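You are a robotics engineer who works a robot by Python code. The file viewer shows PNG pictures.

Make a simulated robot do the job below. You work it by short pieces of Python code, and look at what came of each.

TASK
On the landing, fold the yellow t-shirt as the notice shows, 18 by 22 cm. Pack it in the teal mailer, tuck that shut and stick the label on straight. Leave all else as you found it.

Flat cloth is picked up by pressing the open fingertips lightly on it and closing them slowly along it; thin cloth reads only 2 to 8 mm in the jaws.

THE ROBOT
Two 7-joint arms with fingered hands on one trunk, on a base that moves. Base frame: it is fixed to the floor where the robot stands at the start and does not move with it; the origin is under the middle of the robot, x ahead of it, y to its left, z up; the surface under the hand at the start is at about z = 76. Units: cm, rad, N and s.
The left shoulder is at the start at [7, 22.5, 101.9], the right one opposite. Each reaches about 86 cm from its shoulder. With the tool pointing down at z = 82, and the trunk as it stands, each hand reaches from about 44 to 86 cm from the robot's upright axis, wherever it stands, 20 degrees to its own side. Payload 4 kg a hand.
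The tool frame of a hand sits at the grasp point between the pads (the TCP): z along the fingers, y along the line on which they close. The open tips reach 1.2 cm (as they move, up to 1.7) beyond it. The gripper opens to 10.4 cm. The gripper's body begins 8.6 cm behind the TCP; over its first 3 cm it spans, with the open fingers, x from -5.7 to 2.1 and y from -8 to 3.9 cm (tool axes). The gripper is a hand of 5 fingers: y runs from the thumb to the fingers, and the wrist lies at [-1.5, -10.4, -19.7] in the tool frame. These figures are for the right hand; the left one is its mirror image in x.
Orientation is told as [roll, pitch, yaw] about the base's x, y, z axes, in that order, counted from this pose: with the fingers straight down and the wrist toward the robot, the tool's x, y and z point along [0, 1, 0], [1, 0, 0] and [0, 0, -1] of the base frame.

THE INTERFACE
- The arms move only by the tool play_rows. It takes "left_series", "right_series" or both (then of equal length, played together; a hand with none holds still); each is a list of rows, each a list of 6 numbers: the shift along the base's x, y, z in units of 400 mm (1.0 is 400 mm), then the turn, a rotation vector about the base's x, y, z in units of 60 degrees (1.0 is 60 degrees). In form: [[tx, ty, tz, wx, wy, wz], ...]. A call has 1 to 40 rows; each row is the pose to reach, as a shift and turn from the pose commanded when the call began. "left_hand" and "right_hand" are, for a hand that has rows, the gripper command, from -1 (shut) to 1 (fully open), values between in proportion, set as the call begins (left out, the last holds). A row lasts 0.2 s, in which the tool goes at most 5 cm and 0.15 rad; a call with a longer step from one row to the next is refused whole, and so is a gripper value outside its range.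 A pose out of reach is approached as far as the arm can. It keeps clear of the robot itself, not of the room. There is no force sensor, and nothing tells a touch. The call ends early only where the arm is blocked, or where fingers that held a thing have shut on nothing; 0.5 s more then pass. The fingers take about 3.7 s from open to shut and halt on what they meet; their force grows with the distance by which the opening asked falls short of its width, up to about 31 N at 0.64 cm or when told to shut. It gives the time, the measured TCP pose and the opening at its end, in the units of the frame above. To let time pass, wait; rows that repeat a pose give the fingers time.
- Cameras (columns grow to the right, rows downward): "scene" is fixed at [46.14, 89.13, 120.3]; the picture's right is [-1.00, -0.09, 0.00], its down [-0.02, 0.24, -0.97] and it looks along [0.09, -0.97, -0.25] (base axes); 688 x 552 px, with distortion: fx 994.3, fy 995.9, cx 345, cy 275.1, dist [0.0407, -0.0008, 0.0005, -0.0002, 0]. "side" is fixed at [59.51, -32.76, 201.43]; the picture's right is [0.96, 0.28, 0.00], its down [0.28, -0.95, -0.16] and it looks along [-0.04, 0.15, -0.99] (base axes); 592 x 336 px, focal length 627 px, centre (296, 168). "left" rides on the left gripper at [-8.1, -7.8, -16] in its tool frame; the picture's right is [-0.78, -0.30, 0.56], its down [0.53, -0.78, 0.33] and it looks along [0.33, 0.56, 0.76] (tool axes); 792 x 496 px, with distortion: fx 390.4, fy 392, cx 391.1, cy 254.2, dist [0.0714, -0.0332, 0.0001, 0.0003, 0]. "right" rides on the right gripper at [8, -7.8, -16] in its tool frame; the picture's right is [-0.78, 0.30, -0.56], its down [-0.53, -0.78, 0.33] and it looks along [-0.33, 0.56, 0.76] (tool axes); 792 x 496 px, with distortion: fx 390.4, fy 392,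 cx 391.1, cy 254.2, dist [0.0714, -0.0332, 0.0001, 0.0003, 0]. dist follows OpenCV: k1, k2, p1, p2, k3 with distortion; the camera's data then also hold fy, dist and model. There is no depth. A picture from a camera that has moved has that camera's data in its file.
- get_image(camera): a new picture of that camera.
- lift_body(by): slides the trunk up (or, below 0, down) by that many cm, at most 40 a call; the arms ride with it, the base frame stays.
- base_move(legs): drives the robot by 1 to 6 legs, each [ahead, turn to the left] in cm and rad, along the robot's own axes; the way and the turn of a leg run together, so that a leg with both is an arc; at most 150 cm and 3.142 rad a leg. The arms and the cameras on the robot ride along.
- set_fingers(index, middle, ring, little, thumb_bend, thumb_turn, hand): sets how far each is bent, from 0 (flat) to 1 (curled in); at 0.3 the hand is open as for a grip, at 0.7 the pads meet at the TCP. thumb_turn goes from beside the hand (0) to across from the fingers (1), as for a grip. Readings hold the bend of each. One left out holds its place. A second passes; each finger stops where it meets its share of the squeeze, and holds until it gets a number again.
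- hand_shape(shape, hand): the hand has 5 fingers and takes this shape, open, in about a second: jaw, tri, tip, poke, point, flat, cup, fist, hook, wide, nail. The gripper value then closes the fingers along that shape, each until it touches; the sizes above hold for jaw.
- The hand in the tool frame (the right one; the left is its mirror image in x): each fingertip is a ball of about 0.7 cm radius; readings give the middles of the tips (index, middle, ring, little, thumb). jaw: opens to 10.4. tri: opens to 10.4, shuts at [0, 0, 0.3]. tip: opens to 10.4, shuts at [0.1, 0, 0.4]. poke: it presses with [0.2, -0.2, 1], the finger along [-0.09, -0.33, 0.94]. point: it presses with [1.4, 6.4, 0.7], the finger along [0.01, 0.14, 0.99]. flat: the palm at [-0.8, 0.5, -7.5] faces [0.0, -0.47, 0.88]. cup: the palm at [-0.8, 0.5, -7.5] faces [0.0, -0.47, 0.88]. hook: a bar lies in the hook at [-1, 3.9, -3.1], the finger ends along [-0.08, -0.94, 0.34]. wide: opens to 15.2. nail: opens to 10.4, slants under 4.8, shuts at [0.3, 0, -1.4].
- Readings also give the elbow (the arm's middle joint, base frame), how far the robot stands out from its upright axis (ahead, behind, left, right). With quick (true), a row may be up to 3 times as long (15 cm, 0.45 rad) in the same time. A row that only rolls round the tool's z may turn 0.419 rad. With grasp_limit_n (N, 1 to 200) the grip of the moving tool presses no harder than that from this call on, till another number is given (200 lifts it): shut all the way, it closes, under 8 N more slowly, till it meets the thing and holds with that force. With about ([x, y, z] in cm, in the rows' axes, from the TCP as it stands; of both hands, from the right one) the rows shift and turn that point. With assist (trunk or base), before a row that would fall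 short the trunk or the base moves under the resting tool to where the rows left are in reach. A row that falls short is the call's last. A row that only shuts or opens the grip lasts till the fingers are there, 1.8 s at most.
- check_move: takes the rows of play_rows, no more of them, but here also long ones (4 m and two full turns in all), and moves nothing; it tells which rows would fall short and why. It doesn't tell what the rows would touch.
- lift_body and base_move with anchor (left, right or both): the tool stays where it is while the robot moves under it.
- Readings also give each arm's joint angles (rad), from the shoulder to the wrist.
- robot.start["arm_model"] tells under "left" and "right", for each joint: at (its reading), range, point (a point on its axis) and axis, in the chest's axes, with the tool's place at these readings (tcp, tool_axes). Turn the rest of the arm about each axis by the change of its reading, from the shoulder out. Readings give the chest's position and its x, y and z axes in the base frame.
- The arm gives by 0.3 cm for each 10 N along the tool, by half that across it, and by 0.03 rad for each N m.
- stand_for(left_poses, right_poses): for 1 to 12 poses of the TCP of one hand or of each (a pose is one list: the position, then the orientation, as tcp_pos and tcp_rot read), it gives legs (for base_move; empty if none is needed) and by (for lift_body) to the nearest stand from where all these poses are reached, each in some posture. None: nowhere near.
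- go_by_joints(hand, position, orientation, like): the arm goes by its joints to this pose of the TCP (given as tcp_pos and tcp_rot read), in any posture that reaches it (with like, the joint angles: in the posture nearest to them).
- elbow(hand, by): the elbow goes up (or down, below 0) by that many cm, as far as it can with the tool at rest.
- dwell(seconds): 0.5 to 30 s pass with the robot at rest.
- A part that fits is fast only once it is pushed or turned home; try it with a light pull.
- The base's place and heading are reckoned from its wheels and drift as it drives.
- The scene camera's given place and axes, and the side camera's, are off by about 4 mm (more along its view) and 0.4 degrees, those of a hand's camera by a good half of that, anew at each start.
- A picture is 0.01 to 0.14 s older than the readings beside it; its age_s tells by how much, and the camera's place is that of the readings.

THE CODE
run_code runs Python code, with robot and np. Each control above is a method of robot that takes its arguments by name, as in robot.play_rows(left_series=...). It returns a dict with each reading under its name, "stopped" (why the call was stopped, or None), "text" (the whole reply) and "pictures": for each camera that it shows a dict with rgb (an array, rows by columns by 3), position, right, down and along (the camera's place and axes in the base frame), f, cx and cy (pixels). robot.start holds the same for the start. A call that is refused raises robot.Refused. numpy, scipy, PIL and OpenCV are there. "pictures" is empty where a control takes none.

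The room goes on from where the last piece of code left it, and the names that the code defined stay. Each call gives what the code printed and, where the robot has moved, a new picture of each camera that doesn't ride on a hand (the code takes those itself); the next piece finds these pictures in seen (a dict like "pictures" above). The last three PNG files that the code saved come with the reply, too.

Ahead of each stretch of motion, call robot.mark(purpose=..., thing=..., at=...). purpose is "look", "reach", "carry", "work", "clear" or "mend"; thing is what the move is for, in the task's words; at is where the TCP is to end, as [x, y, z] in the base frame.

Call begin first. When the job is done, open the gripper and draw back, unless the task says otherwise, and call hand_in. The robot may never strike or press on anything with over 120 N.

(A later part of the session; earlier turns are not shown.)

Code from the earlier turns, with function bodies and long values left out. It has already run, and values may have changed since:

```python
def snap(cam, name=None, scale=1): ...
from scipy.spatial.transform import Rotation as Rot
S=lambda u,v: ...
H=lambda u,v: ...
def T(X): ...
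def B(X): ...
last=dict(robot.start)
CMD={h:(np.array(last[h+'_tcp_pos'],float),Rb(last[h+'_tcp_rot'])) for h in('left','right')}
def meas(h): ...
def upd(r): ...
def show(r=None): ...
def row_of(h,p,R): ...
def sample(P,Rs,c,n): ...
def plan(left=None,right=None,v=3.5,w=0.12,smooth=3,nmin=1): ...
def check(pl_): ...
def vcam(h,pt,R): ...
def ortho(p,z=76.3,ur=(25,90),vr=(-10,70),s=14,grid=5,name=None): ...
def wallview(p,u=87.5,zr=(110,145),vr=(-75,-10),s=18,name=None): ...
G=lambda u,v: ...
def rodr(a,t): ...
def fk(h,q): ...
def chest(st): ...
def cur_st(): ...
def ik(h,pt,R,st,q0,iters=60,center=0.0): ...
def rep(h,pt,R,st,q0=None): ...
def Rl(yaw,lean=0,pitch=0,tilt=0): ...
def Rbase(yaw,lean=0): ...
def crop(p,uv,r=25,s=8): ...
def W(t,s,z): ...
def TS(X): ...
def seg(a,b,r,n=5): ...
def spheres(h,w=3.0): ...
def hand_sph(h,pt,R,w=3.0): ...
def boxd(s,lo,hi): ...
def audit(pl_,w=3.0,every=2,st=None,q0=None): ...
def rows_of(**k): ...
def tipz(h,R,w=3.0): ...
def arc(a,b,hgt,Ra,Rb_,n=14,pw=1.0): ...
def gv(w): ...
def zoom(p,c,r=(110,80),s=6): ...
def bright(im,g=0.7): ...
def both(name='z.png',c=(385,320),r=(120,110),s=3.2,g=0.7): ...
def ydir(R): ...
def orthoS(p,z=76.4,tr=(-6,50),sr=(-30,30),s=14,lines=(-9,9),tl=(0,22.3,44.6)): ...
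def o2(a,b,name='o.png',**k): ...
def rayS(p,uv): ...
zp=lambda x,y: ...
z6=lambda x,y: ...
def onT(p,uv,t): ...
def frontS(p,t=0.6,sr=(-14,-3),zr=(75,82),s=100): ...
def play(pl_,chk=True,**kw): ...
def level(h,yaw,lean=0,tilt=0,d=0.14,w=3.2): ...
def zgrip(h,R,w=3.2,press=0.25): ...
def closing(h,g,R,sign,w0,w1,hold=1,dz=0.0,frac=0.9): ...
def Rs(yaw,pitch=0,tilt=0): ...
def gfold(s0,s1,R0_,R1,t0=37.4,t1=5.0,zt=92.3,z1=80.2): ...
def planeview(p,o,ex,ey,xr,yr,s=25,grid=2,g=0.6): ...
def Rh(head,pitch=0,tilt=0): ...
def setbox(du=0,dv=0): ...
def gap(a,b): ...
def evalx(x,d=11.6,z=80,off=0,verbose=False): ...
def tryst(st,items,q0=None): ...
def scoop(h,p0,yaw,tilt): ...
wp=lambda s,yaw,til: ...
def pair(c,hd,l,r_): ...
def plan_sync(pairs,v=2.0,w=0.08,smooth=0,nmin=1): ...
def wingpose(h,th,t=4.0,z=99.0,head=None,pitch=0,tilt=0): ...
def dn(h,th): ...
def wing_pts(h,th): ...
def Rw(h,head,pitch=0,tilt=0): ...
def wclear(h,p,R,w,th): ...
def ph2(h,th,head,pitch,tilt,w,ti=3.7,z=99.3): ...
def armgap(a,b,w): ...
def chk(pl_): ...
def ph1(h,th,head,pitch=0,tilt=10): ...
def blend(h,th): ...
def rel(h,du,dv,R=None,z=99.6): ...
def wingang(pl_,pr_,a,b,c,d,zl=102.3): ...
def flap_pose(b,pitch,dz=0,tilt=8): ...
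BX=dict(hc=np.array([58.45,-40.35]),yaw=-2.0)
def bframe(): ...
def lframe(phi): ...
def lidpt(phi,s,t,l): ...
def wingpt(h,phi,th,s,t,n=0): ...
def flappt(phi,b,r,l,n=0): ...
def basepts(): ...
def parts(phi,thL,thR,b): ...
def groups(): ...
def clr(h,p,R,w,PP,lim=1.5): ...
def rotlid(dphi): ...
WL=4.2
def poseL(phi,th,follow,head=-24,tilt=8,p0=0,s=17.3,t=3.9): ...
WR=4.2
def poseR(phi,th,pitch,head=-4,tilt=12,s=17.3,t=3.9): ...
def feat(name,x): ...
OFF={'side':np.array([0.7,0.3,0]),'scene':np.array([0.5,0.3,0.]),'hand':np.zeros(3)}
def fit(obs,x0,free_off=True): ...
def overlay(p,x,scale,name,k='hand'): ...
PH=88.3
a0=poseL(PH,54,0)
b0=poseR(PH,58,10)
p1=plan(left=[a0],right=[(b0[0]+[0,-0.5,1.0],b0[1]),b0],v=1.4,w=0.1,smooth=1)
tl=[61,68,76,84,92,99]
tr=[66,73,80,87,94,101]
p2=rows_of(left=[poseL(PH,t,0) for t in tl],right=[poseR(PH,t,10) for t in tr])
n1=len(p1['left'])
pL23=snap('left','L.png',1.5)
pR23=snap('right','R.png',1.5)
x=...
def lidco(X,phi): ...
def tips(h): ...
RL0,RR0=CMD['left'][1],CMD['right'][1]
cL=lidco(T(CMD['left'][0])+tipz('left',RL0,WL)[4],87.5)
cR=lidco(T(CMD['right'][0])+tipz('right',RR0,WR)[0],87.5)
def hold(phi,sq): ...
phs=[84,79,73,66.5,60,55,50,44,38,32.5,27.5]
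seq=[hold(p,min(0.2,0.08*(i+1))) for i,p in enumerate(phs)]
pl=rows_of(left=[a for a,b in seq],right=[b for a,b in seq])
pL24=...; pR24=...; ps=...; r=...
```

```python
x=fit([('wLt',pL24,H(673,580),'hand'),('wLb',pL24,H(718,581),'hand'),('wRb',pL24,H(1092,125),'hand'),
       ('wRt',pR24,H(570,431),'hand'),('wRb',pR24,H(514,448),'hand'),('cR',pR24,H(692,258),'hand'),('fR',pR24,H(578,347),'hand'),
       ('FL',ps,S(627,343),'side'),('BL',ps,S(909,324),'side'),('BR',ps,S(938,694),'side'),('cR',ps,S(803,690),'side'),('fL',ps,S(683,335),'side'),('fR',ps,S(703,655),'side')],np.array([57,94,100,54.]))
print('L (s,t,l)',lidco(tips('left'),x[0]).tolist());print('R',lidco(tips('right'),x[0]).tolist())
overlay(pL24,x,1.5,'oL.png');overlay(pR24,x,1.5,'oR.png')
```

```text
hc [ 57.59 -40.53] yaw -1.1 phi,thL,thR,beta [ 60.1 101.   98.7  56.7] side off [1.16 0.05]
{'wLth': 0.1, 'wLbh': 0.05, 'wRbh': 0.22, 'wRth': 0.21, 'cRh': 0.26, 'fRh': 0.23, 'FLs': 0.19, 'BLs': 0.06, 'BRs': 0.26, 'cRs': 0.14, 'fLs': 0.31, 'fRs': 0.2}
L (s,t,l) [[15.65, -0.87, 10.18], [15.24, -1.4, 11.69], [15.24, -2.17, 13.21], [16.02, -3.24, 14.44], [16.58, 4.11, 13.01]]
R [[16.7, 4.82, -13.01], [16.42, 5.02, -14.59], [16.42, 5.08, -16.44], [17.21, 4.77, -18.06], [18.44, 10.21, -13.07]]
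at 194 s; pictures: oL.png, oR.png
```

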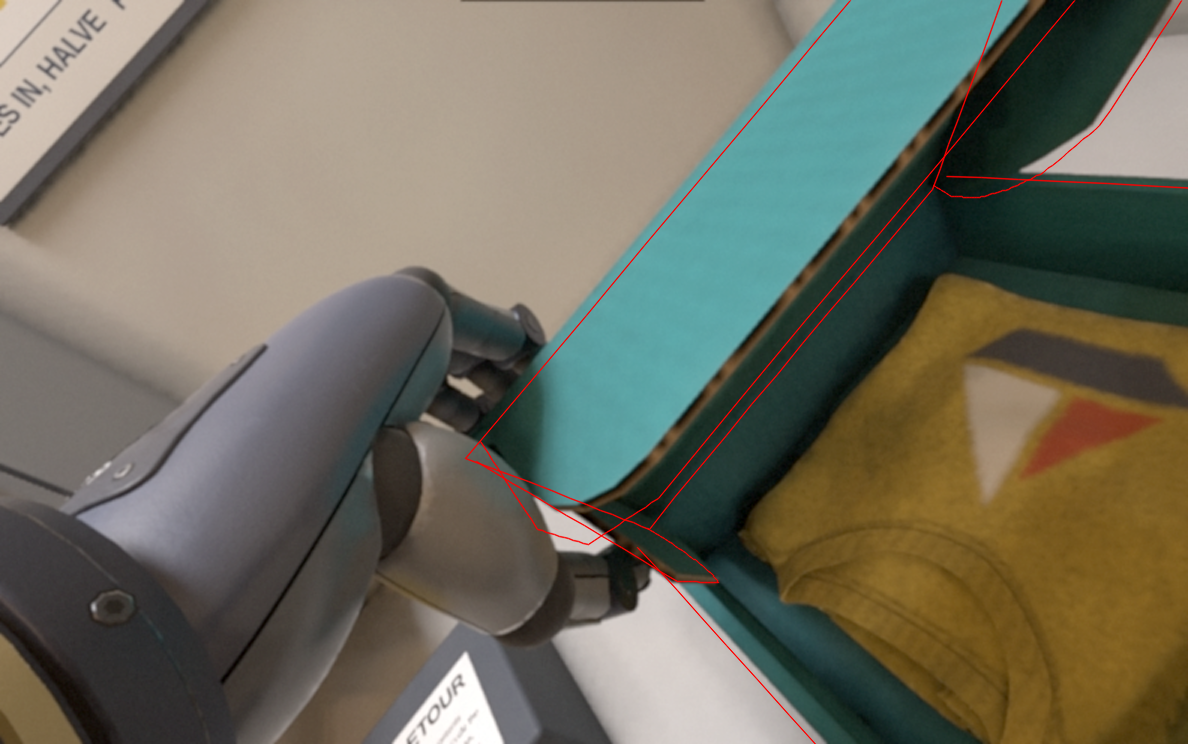

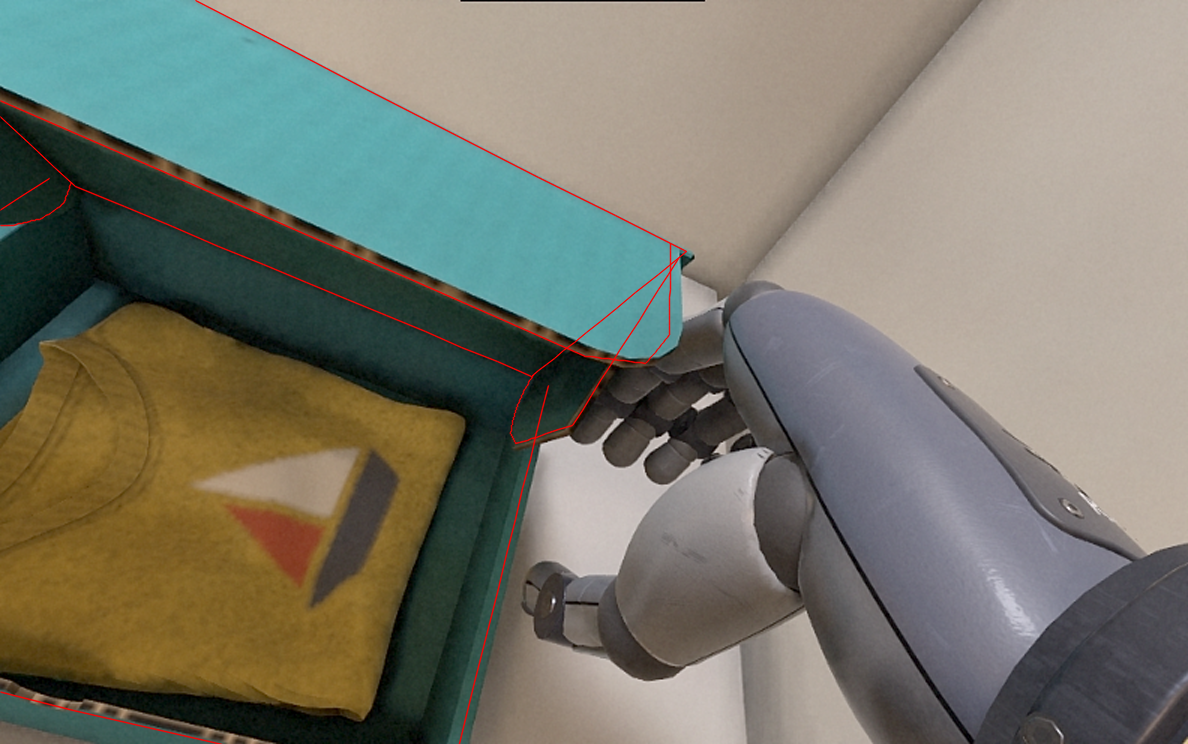

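```python
BX['hc']=np.array([57.8,-40.8]);BX['yaw']=-1.4;P0=59.5
RL1,RR1=CMD['left'][1],CMD['right'][1]
iL=lidco(T(CMD['left'][0])+tipz('left',RL1,WL)[0],P0);iR=lidco(T(CMD['right'][0])+tipz('right',RR1,WR)[0],P0);print(iL,iR)
def hold2(phi):
    k=(P0-phi)/(P0-27)
    RL=rotlid(0.62*(P0-phi))@RL1;RR=Rot.from_rotvec(B([1,0,0])*np.radians(5*min(1,2*k))).as_matrix()@RR1
    return (lidpt(phi,iL[0]-0.3*k,iL[1],iL[2]+0.15*k)-tipz('left',RL,WL)[0],RL),(lidpt(phi,iR[0],iR[1]-0.3*k,iR[2]-0.25*k)-tipz('right',RR,WR)[0],RR)
phs=[55.5,50,44,38,32,27]
seq=[hold2(p) for p in phs]
for p,(a,b) in zip(phs,seq):
    PP=parts(p,98,99,55);print(p,'L',a[0].round(1),lidco(a[0]+tipz('left',a[1],WL)[4],p),clr('left',*a,WL,PP,0.8),'| R',b[0].round(1),clr('right',*b,WR,PP,0.8))
pl=rows_of(left=[a for a,b in seq],right=[b for a,b in seq]);audit(pl,w=4.2,every=1)
robot.mark(purpose='work',thing='lid of the teal mailer',at=pl['left'][-1][0].tolist())
r=play(pl);show();print(last['left_fingertips'],last['right_fingertips'])
pL25=snap('left','L.png',1.5);pR25=snap('right','R.png',1.5);ps=snap('side','side.png',2.5)
```

```text
[15.77 -0.46 10.42] [ 16.89   4.73 -12.75]
55.5 L [ 47.3 -28.3  95.6] [16.83  4.28 13.4 ] idx-lid -0.3, oth-lid 0.3, oth-wL 0.7, th-wL 0.1, th-flap 0.5 | R [ 41.2 -53.6  93.8] idx-lid 0.5, idx-wR -0.3, body-flap 0.7, idx-flap 0.8
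50 L [ 46.2 -28.2  94.5] [16.95  4.23 13.43] idx-lid -0.3, oth-lid 0.3, oth-wL 0.7, th-wL 0.2, th-flap 0.5 | R [ 40.2 -53.6  92.5] idx-lid 0.4, idx-wR -0.3
44 L [ 45.  -28.2  93.3] [17.09  4.18 13.45] idx-lid -0.3, oth-lid 0.3, oth-wL 0.7, th-wL 0.2, th-flap 0.5 | R [ 39.3 -53.6  91. ] idx-lid 0.3, idx-wR -0.3
38 L [ 44.  -28.1  91.9] [17.21  4.12 13.48] idx-lid -0.3, oth-lid 0.3, oth-wL 0.6, th-wL 0.2, th-flap 0.6 | R [ 38.5 -53.7  89.4] idx-lid 0.2, idx-wR -0.2
32 L [ 43.2 -28.1  90.4] [17.34  4.05 13.51] idx-lid -0.3, oth-lid 0.2, oth-wL 0.6, th-wL 0.2, th-flap 0.6 | R [ 37.9 -53.7  87.7] idx-lid 0.2, idx-wR -0.2
27 L [ 42.6 -28.1  89.1] [17.44  3.99 13.53] idx-lid -0.3, oth-lid 0.2, oth-wL 0.6, th-wL 0.2, th-flap 0.6 | R [ 37.5 -53.7  86.3] idx-lid 0.2, idx-wR -0.2, th-flap 0.6
  left {'err': 0.0, 'margin': 0.13, 'low': 86.53, 'letter': 14.0, 'disp': 13.08, 'lid': 6.11, 'front': 4.5, 'wL': 3.53, 'wR': 24.29, 'wall': 40.93}
  right {'err': 0.0, 'margin': 0.91, 'low': 84.72, 'letter': 48.56, 'disp': 38.26, 'lid': 12.88, 'front': 2.71, 'wL': 25.47, 'wR': 2.39, 'wall': 9.47}
  between arms 13.8, rows 6
stopped: None clock 196.0 base [1.44, 2.5, -0.124] chest z 119.17
  left T [ 42.68 -28.16  89.22] rpy [ 10.6 -35.3 -32.5] err [ 0.11 -0.11  0.09] w 4.34 elbow [ 45.44  -1.05 113.5 ] q [ 1.43 -0.09 -2.1   1.8   0.23 -1.86  2.03]
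  right T [ 37.67 -53.81  86.16] rpy [ 18.  -11.1  -7.8] err [ 0.12 -0.1  -0.1 ] w 4.19 elbow [ -5.17 -53.93 114.1 ] q [ 1.2   1.21 -1.61  1.55  2.1  -0.39 -0.42]
[[-0.62, 2.81, 0.38], [1.13, 2.83, 0.4], [2.79, 2.87, 0.01], [4.12, 3.16, -1.17], [0.09, -3.03, 0.32]] [[0.61, 2.89, 0.43], [-1.03, 2.78, 0.4], [-2.84, 2.9, 0.04], [-4.24, 3.1, -1.12], [-0.01, -2.9, 0.32]]
at 196 s; pictures: scene, side, L.png, R.png, side.png
```

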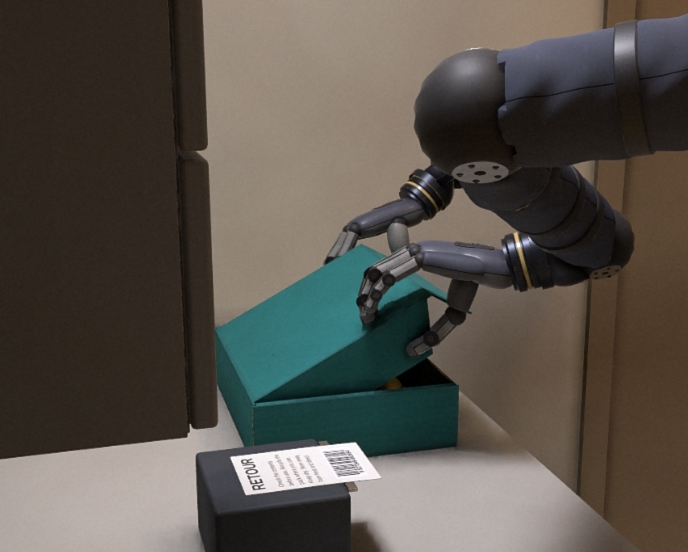

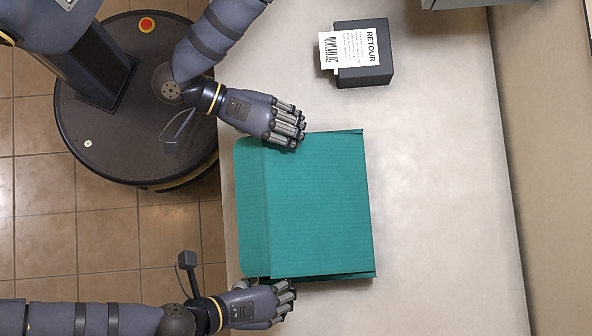

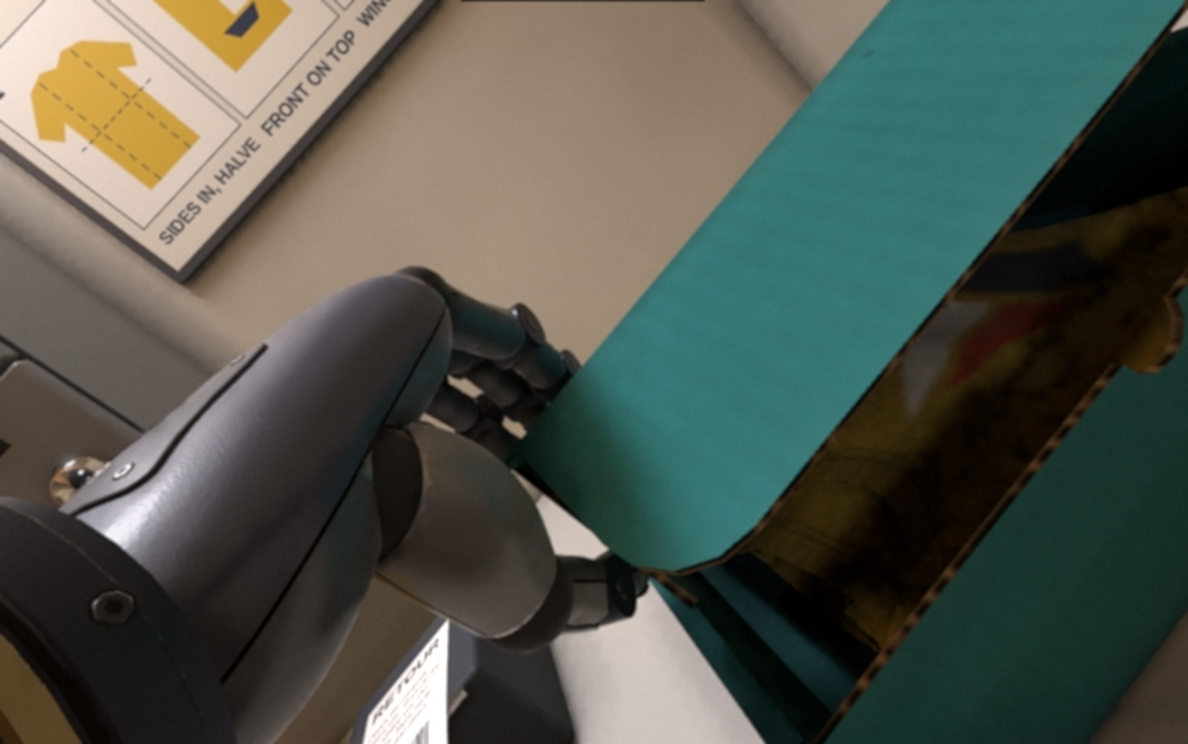

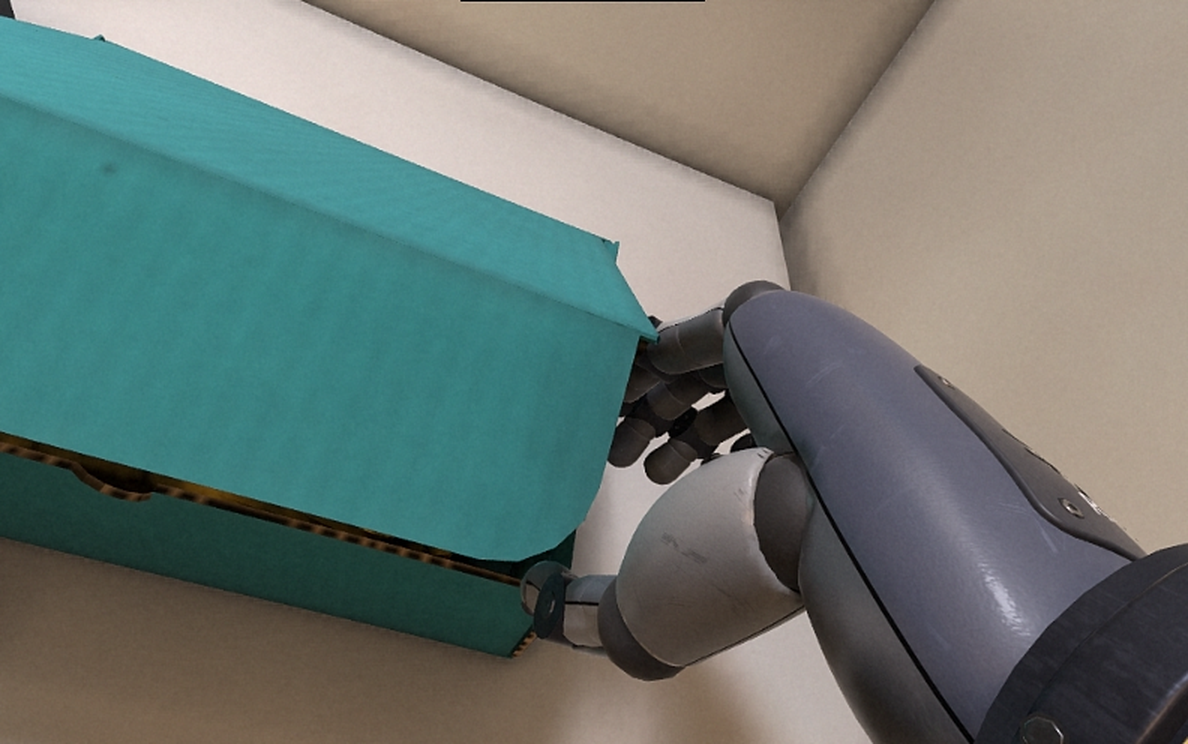

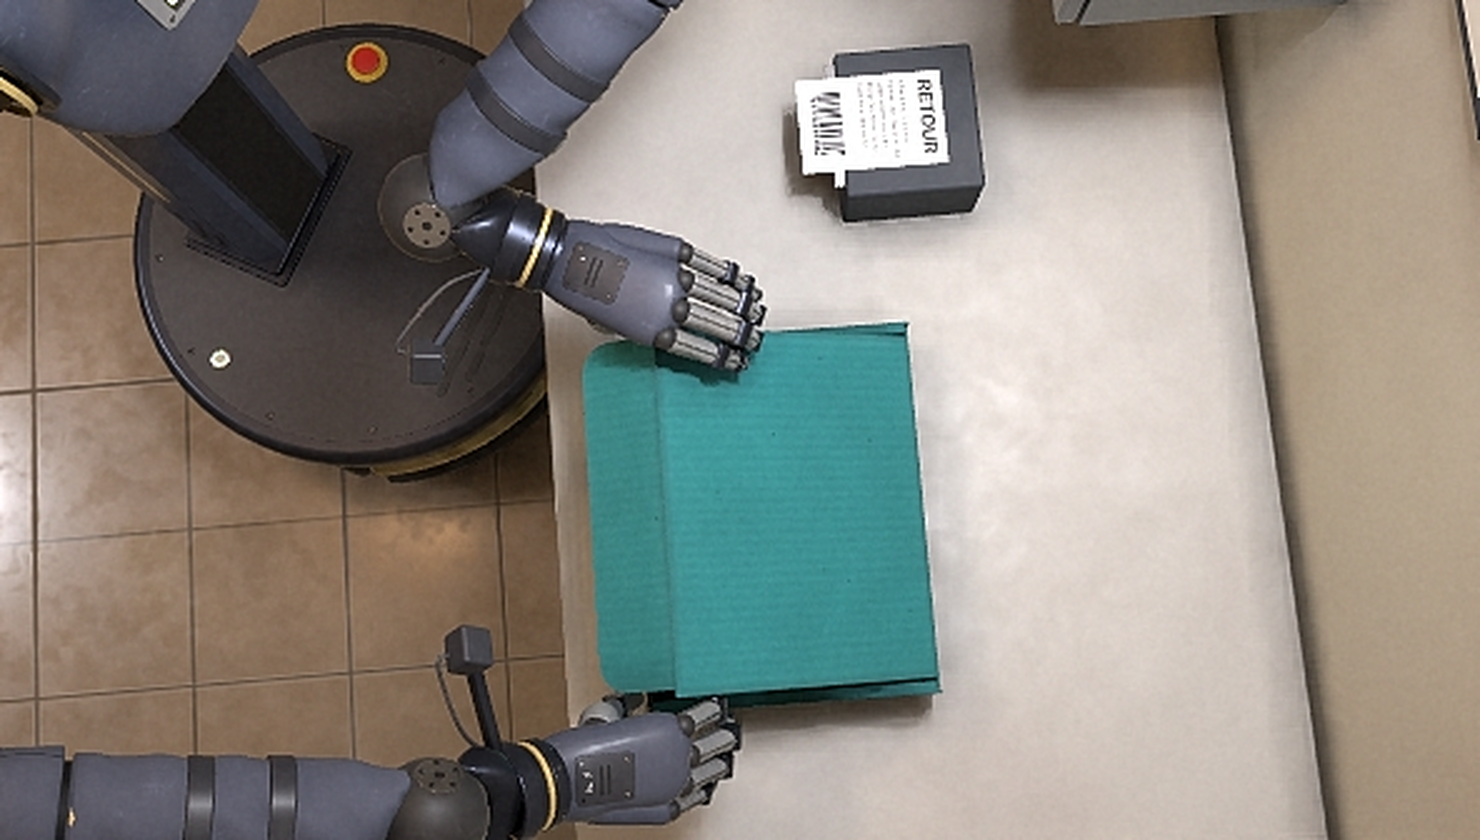

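```python
pc=snap('scene',None)
x=fit([('cR',pR25,H(657,340),'hand'),('fR',pR25,H(478,557),'hand'),('BR',pR25,H(618,243),'hand'),('BL',pR25,H(99,37),'hand'),('cL',pL25,H(516,455),'hand'),('fL',pL25,H(752,531),'hand'),('wLt',pL25,H(694,602),'hand'),
       ('BL',ps,S(907,323),'side'),('BR',ps,S(941,692),'side'),('cR',ps,S(677,696),'side'),('fL',ps,S(582,377),'side'),('fR',ps,S(601,660),'side')],np.array([28,97,98,55.]))
print('L (s,t,l)',lidco(tips('left'),x[0]).tolist());print('R',lidco(tips('right'),x[0]).tolist())
overlay(pL25,x,1.5,'oL.png');overlay(pR25,x,1.5,'oR.png');overlay(pc,x,2,'oC.png','scene')
```

```text
hc [ 57.98 -40.76] yaw -0.7 phi,thL,thR,beta [27.5 93.2 98.  56.6] side off [0.83 0.52]
{'cRh': 0.24, 'fRh': 0.22, 'BRh': 0.13, 'BLh': 0.07, 'cLh': 0.37, 'fLh': 0.33, 'wLth': 0.07, 'BLs': 0.24, 'BRs': 0.13, 'cRs': 0.07, 'fLs': 0.33, 'fRs': 0.4}
L (s,t,l) [[15.5, -0.43, 10.6], [14.93, -1.02, 12.15], [14.74, -1.77, 13.67], [15.27, -2.98, 14.9], [17.36, 4.17, 13.76]]
R [[16.93, 4.77, -12.94], [16.89, 5.3, -14.5], [16.86, 5.5, -16.34], [17.31, 4.95, -18.02], [21.43, 8.47, -12.86]]
at 196 s; pictures: oL.png, oR.png, oC.png
```

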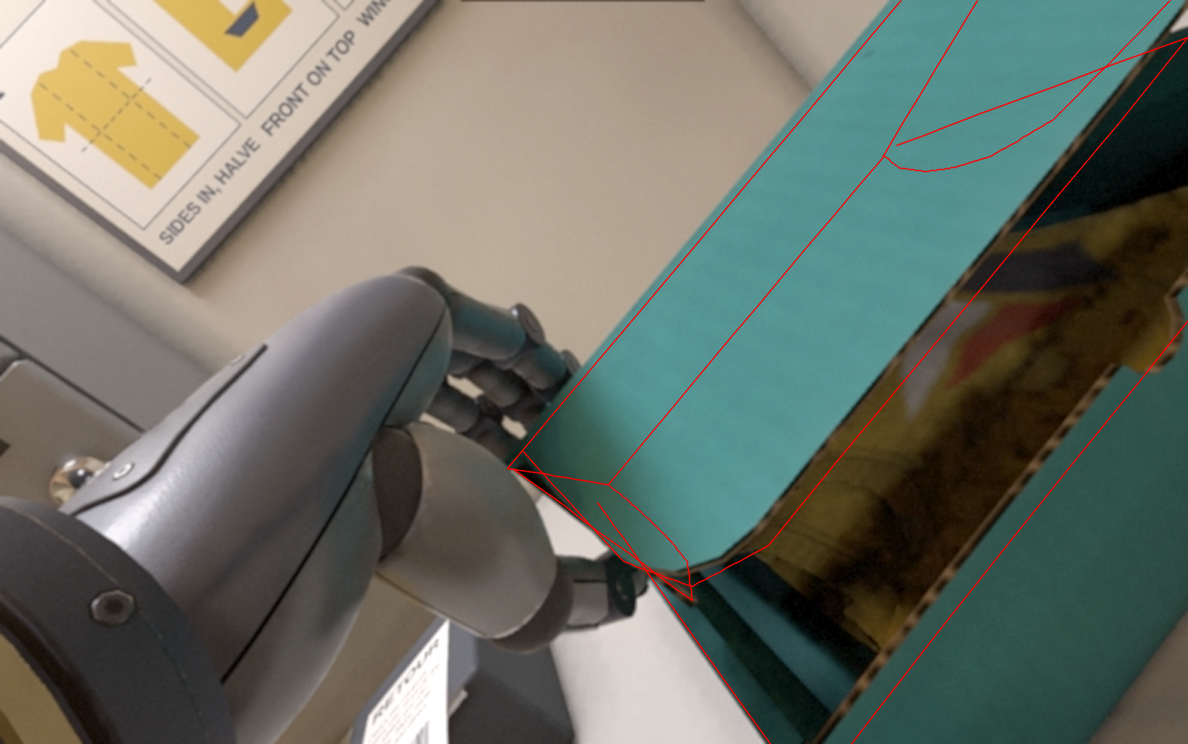

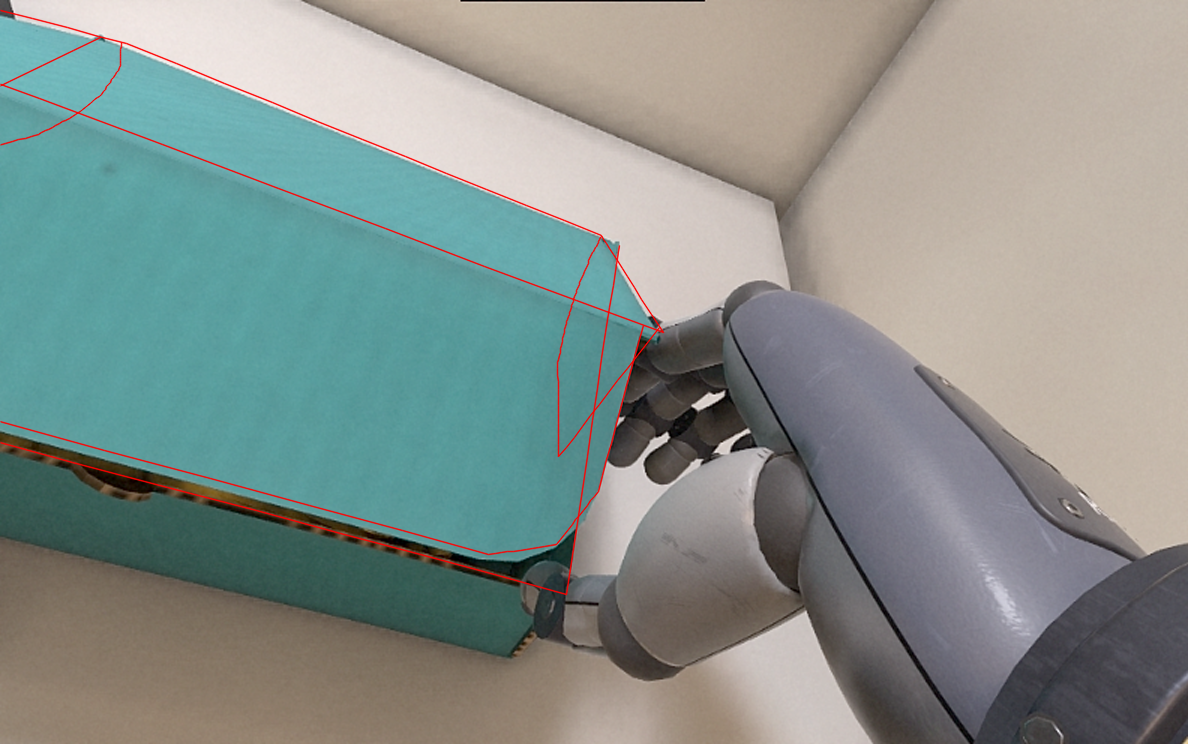

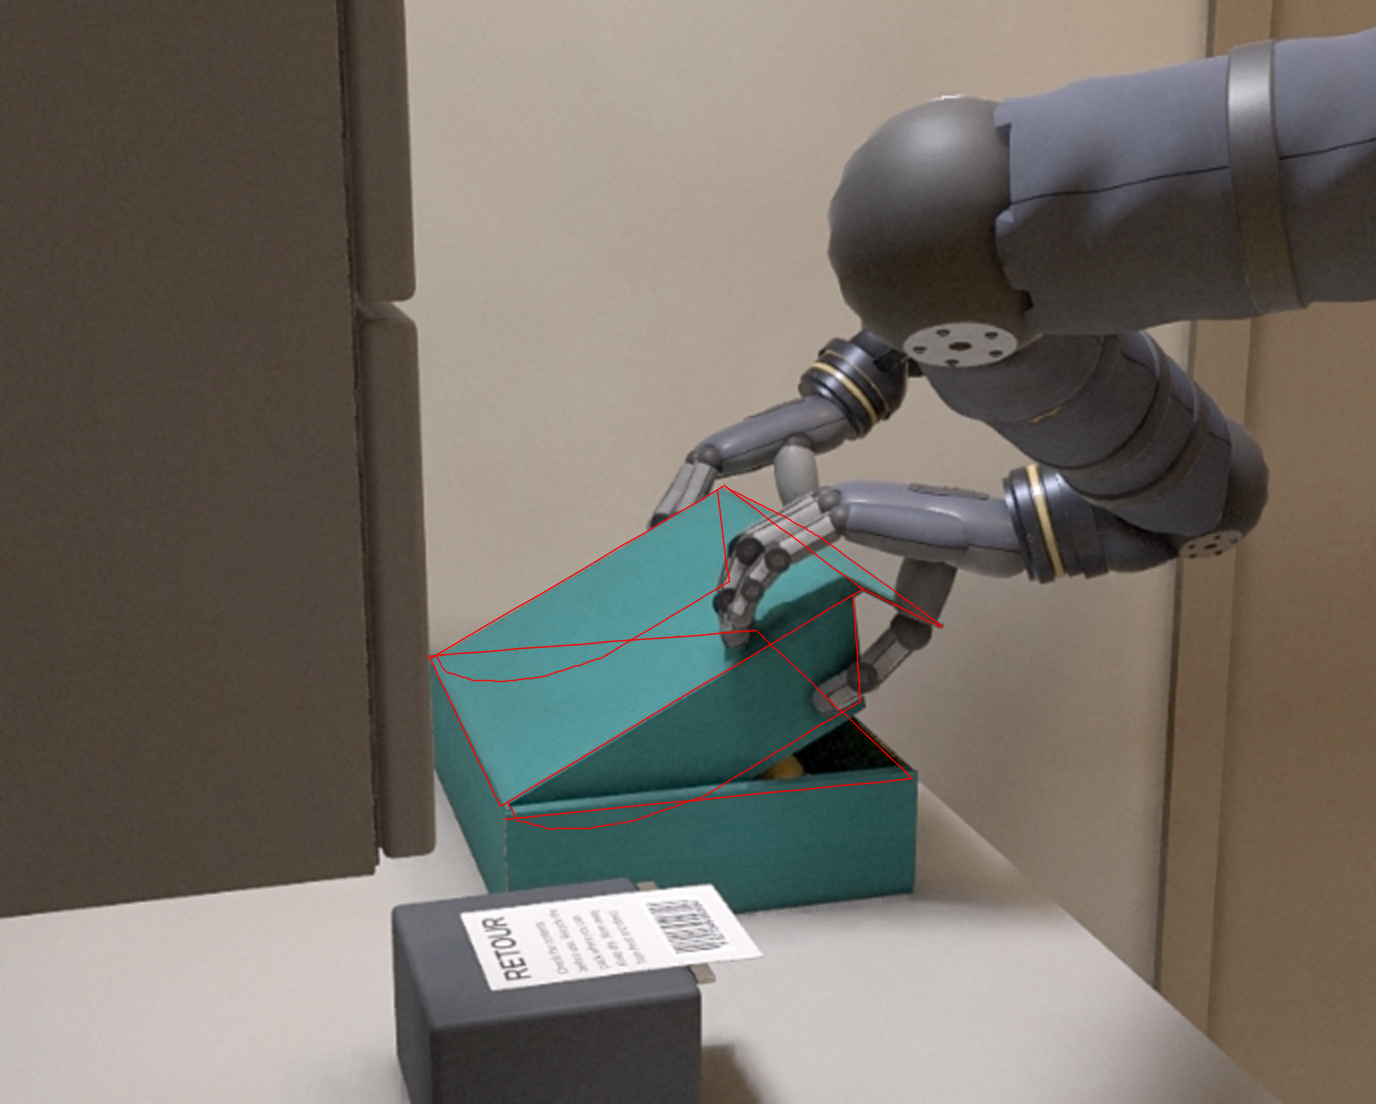

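```python
WC=5.0
def cgrip(phi,b,r=4.2,l=-3.5,w=WC,gapf=0.0,gapt=0.0,head=-4,tilt=3):
    th=flappt(phi,b,r,l,0.93+gapt);s,t,_=lidco(th,phi);d=w+1.45;dt=t+0.72+gapf
    pitch=np.degrees(np.arcsin(min(1,dt/d)))-phi
    R=rotlid(pitch)@Rh(BX['yaw']+head,0,tilt)
    return th-tipz('right',R,w)[4],R,pitch
for phi,b in[(27.5,56),(26,70),(25,85),(24,100),(22,108),(17,108),(13,108)]:
    p,R,pi=cgrip(phi,b);PP=parts(phi,88,88,b)
    print(phi,b,p.round(1),'pitch %.0f'%pi,lidco(p+tipz('right',R,WC)[:2],phi).tolist(),clr('right',p,R,WC,PP,1.0),'gap to left now %.1f'%armgap((T(CMD['left'][0]),CMD['left'][1]),(p,R),5))
    if b in(56,100) or phi==13:tryst(cur_st(),[('right',p,R)])
def backstop(l,pitch,head=-90,tilt=-6,z=81.4,gap=0.0,w=WL):
    o,eu,ev,ez=bframe();R=Rh(head+BX['yaw'],pitch,tilt);q=o+eu*(0.1+0.7+gap)+ev*l;q[2]=z
    return q-tipz('left',R,w)[0],R
PP=parts(26,88,88,60)
for l in(0,2,4):
  for pi in(10,20,30):
    p,R=backstop(l,pi,head=-93);print(l,pi,p.round(1),clr('left',p,R,WL,PP,1.0),end=' ');tryst(cur_st(),[('left',p,R)])
```

```text
27.5 56 [ 37.7 -44.3  92.5] pitch 7 [[19.51, -0.69, -3.33], [19.57, -0.57, -5.02]] idx-lid -0.1, oth-lid -0.3, th-flap 0.1 gap to left now 9.7
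(np.float64(2.4054896963459433), np.float64(1.6902128033988797), np.float64(-28.10467665962221), np.float64(119.17)) r e0.0 m0.48 el[-5, -54, 115]
26 70 [ 37.7 -44.3  91.4] pitch 16 [[19.23, -0.7, -3.33], [19.27, -0.57, -5.02]] idx-lid -0.1, oth-lid -0.2, th-flap 0.1 gap to left now 6.7
25 85 [ 38.2 -44.3  90.5] pitch 23 [[18.69, -0.71, -3.33], [18.72, -0.57, -5.02]] idx-lid -0.1, oth-lid -0.2, th-flap 0.1 gap to left now 4.6
24 100 [ 38.9 -44.3  89.6] pitch 27 [[17.82, -0.72, -3.33], [17.84, -0.58, -5.02]] idx-lid -0.1, oth-lid -0.2, th-flap 0.1 gap to left now 3.4
(np.float64(2.4054896963459433), np.float64(1.6902128033988797), np.float64(-28.10467665962221), np.float64(119.17)) r e0.0 m0.49 el[-8, -53, 113]
22 108 [ 39.2 -44.3  88.7] pitch 29 [[17.19, -0.71, -3.33], [17.21, -0.58, -5.02]] idx-lid -0.1, oth-lid -0.2, th-flap 0.1 gap to left now 2.7
17 108 [ 38.8 -44.3  87.1] pitch 34 [[17.19, -0.71, -3.33], [17.21, -0.58, -5.02]] idx-lid -0.1, oth-lid -0.2, th-flap 0.1 gap to left now 1.8
13 108 [ 38.5 -44.3  85.7] pitch 38 [[17.19, -0.71, -3.33], [17.21, -0.58, -5.02]] idx-lid -0.1, oth-lid -0.2, th-flap 0.1, th-base 0.1 gap to left now 2.2
(np.float64(2.4054896963459433), np.float64(1.6902128033988797), np.float64(-28.10467665962221), np.float64(119.17)) r e0.0 m0.59 el[-10, -51, 106]
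0 10 [ 59.6 -38.   81.2] idx-lid 0.1, idx-base 0.0, th-base 0.9 (np.float64(2.4054896963459433), np.float64(1.6902128033988797), np.float64(-28.10467665962221), np.float64(119.17)) l e1.5 m0.30 el[44, -1, 108]
0 20 [ 59.6 -38.   80.7] idx-lid 0.1, th-lid 0.9, idx-base 0.0, th-base 0.9 (np.float64(2.4054896963459433), np.float64(1.6902128033988797), np.float64(-28.10467665962221), np.float64(119.17)) l e0.7 m0.19 el[42, -1, 106]
0 30 [ 59.6 -38.2  80.3] idx-lid 0.2, th-lid 0.7, idx-base 0.0, th-base 0.6 (np.float64(2.4054896963459433), np.float64(1.6902128033988797), np.float64(-28.10467665962221), np.float64(119.17)) l e1.0 m0.27 el[44, 1, 105]
2 10 [ 59.6 -36.   81.2] idx-lid 0.1, idx-base 0.0, th-base 0.9 (np.float64(2.4054896963459433), np.float64(1.6902128033988797), np.float64(-28.10467665962221), np.float64(119.17)) l e0.0 m0.17 el[43, -2, 108]
2 20 [ 59.6 -36.   80.7] idx-lid 0.1, th-lid 0.9, idx-base 0.0, th-base 0.9 (np.float64(2.4054896963459433), np.float64(1.6902128033988797), np.float64(-28.10467665962221), np.float64(119.17)) l e0.0 m0.34 el[45, 2, 107]
2 30 [ 59.6 -36.2  80.3] idx-lid 0.2, th-lid 0.7, idx-base 0.0, th-base 0.6 (np.float64(2.4054896963459433), np.float64(1.6902128033988797), np.float64(-28.10467665962221), np.float64(119.17)) l e0.0 m0.27 el[43, 1, 103]
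4 10 [ 59.7 -34.   81.2] idx-lid 0.1, idx-base -0.0, th-base 0.9 (np.float64(2.4054896963459433), np.float64(1.6902128033988797), np.float64(-28.10467665962221), np.float64(119.17)) l e0.0 m0.45 el[47, 3, 109]
4 20 [ 59.7 -34.   80.7] idx-lid 0.1, th-lid 0.9, idx-base -0.0, th-base 0.9 (np.float64(2.4054896963459433), np.float64(1.6902128033988797), np.float64(-28.10467665962221), np.float64(119.17)) l e0.0 m0.51 el[47, 5, 107]
4 30 [ 59.7 -34.2  80.3] idx-lid 0.2, th-lid 0.7, idx-base -0.0, th-base 0.6 (np.float64(2.4054896963459433), np.float64(1.6902128033988797), np.float64(-28.10467665962221), np.float64(119.17)) l e0.0 m0.50 el[46, 6, 105]
at 196 s; pictures: none, as the robot has not moved
```

```python
LC=0.3
g0=cgrip(26.3,55,l=LC,gapt=0.1)[:2]
pr0,Rr0=T(CMD['right'][0]),CMD['right'][1]
pr_=plan(right=[(pr0+[-0.1,-1.5,0.4],Rr0),([37.0,-56.0,93.8],Rh(-5,9,12)),([37.2,-51.5,95.7],Rh(-5,8,7)),(g0[0]+[-0.2,-1.0,2.6],g0[1]),g0],v=2.8,w=0.12,smooth=0.7)
o,es,et,ev=lframe(27.5);pl0,Rl0=T(CMD['left'][0]),CMD['left'][1];ip=pl0+tipz('left',Rl0,WL)[0]
def relaxL(a):
    R=Rot.from_rotvec(B(es)*np.radians(a)).as_matrix()@Rl0;return ip-tipz('left',R,WL)[0],R
for a in(-7,7):print(a,lidco(relaxL(a)[0]+tipz('left',relaxL(a)[1],WL),27.5)[[1,2,4]].tolist())
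n=len(pr_['right'])
sgn=1 if lidco(relaxL(7)[0]+tipz('left',relaxL(7)[1],WL)[4],27.5)[2]>lidco(relaxL(-7)[0]+tipz('left',relaxL(-7)[1],WL)[4],27.5)[2] else -1
pl=dict(right=pr_['right'],left=rows_of(left=[relaxL(sgn*7*min(1,(i+1)/2)) for i in range(n)])['left'])
PP=parts(27.5,90,90,56)
for i in range(n):
    a=(T(pl['left'][i][0]),pl['left'][i][1]);b=(T(pl['right'][i][0]),pl['right'][i][1])
    print(i,b[0].round(1),clr('right',*b,WC if i else 4.7,PP,1.2),'| gap %.1f'%armgap(a,b,5))
audit(pl,w=5,every=1);r=robot.check_move(**{h+'_series':[row_of(h,*x_) for x_ in s] for h,s in pl.items()});print(r['text'].split('\n')[0])
```

```text
-7 [[15.01, -1.06, 12.14], [14.84, -1.93, 13.52], [17.41, 3.74, 14.23]]
7 [[15.01, -0.69, 12.28], [14.84, -1.2, 13.83], [17.41, 4.48, 13.14]]
0 [ 37.4 -55.3  87.9] idx-wR 0.6 | gap 18.5
1 [ 37.2 -55.6  90.4] idx-lid 1.2, idx-wR 0.9 | gap 19.5
2 [ 37.  -55.9  93. ]  | gap 20.6
3 [ 37.1 -54.2  94.6]  | gap 19.4
4 [ 37.2 -51.8  95.6]  | gap 17.6
5 [ 37.2 -49.2  95.5]  | gap 15.5
6 [ 37.2 -46.6  95.2]  | gap 13.6
7 [ 37.2 -44.   95. ]  | gap 11.5
8 [ 37.3 -41.5  94.5]  | gap 9.1
9 [ 37.5 -40.5  92.1] idx-lid -0.5, oth-lid -0.6, oth-flap 0.8, th-flap -0.1 | gap 8.0
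  left {'err': 0.0, 'margin': 0.15, 'low': 86.26, 'letter': 17.09, 'disp': 13.47, 'lid': 11.98, 'front': 4.36, 'wL': 3.49, 'wR': 24.14, 'wall': 41.27}
  right {'err': 0.0, 'margin': 0.39, 'low': 86.25, 'letter': 38.9, 'disp': 26.82, 'lid': 15.96, 'front': 4.25, 'wL': 14.95, 'wR': 4.25, 'wall': 8.03}
  between arms 8.0, rows 10
every row is in reach
at 196 s; pictures: scene, side
```

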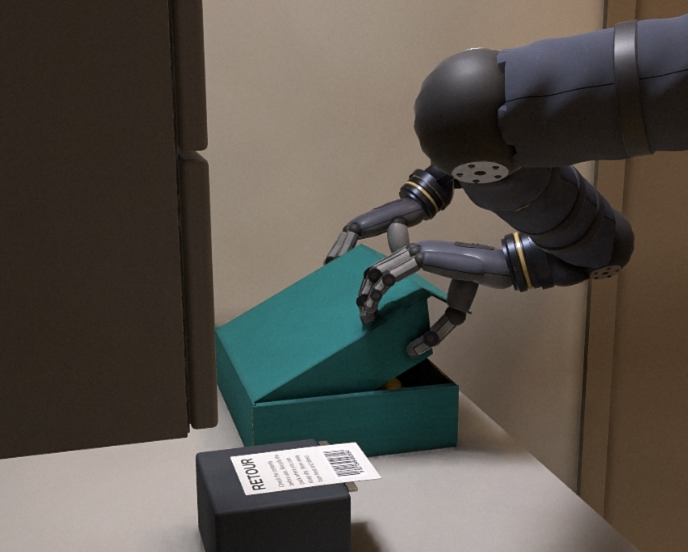

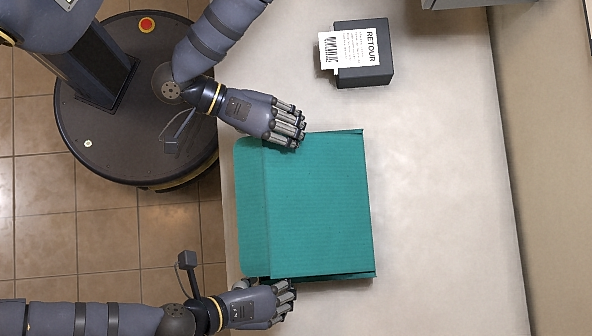

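```python
g0=cgrip(25.8,55,l=LC,gapt=0.1)[:2]
pl['right']=pl['right'][:-1]+[(B(g0[0]+[-0.1,0,1.0]),g0[1]),(B(g0[0]),g0[1])];pl['left']=pl['left']+[pl['left'][-1]]
robot.mark(purpose='reach',thing='front flap of the teal mailer',at=B(g0[0]).tolist())
r=play(pl,right_hand=gv(WC),grasp_limit_n=25);show();print(last['left_fingertips'],last['right_fingertips'])
pL26=snap('left','L.png',1.5);pR26=snap('right','R.png',1.5);pc=snap('scene','scene.png',2);ps=snap('side',None)
```

```text
stopped: None clock 199.2 base [1.44, 2.5, -0.124] chest z 119.11
  left T [ 42.75 -27.88  89.32] rpy [ 16.9 -31.  -39.1] err [ 0.06 -0.06 -0.02] w 4.22 elbow [ 46.08  -0.23 113.5 ] q [ 1.43 -0.05 -2.06  1.83  0.24 -1.82  1.87]
  right T [ 37.56 -40.5   91.9 ] rpy [ 3.5 -8.  -4.7] err [ 0.18 -0.04 -0.05] w 4.99 elbow [ -3.42 -54.39 116.6 ] q [ 1.41  1.17 -1.71  2.12  0.83 -0.72  0.87]
[[-0.62, 2.81, 0.38], [1.13, 2.83, 0.4], [2.79, 2.87, 0.01], [4.12, 3.16, -1.17], [-0.11, -2.86, 0.27]] [[0.54, 3.16, 0.37], [-1.04, 3.12, 0.45], [-2.81, 3.21, -0.04], [-4.23, 3.48, -1.23], [0.03, -3.3, 0.26]]
at 199 s; pictures: scene, side, L.png, R.png, scene.png
```

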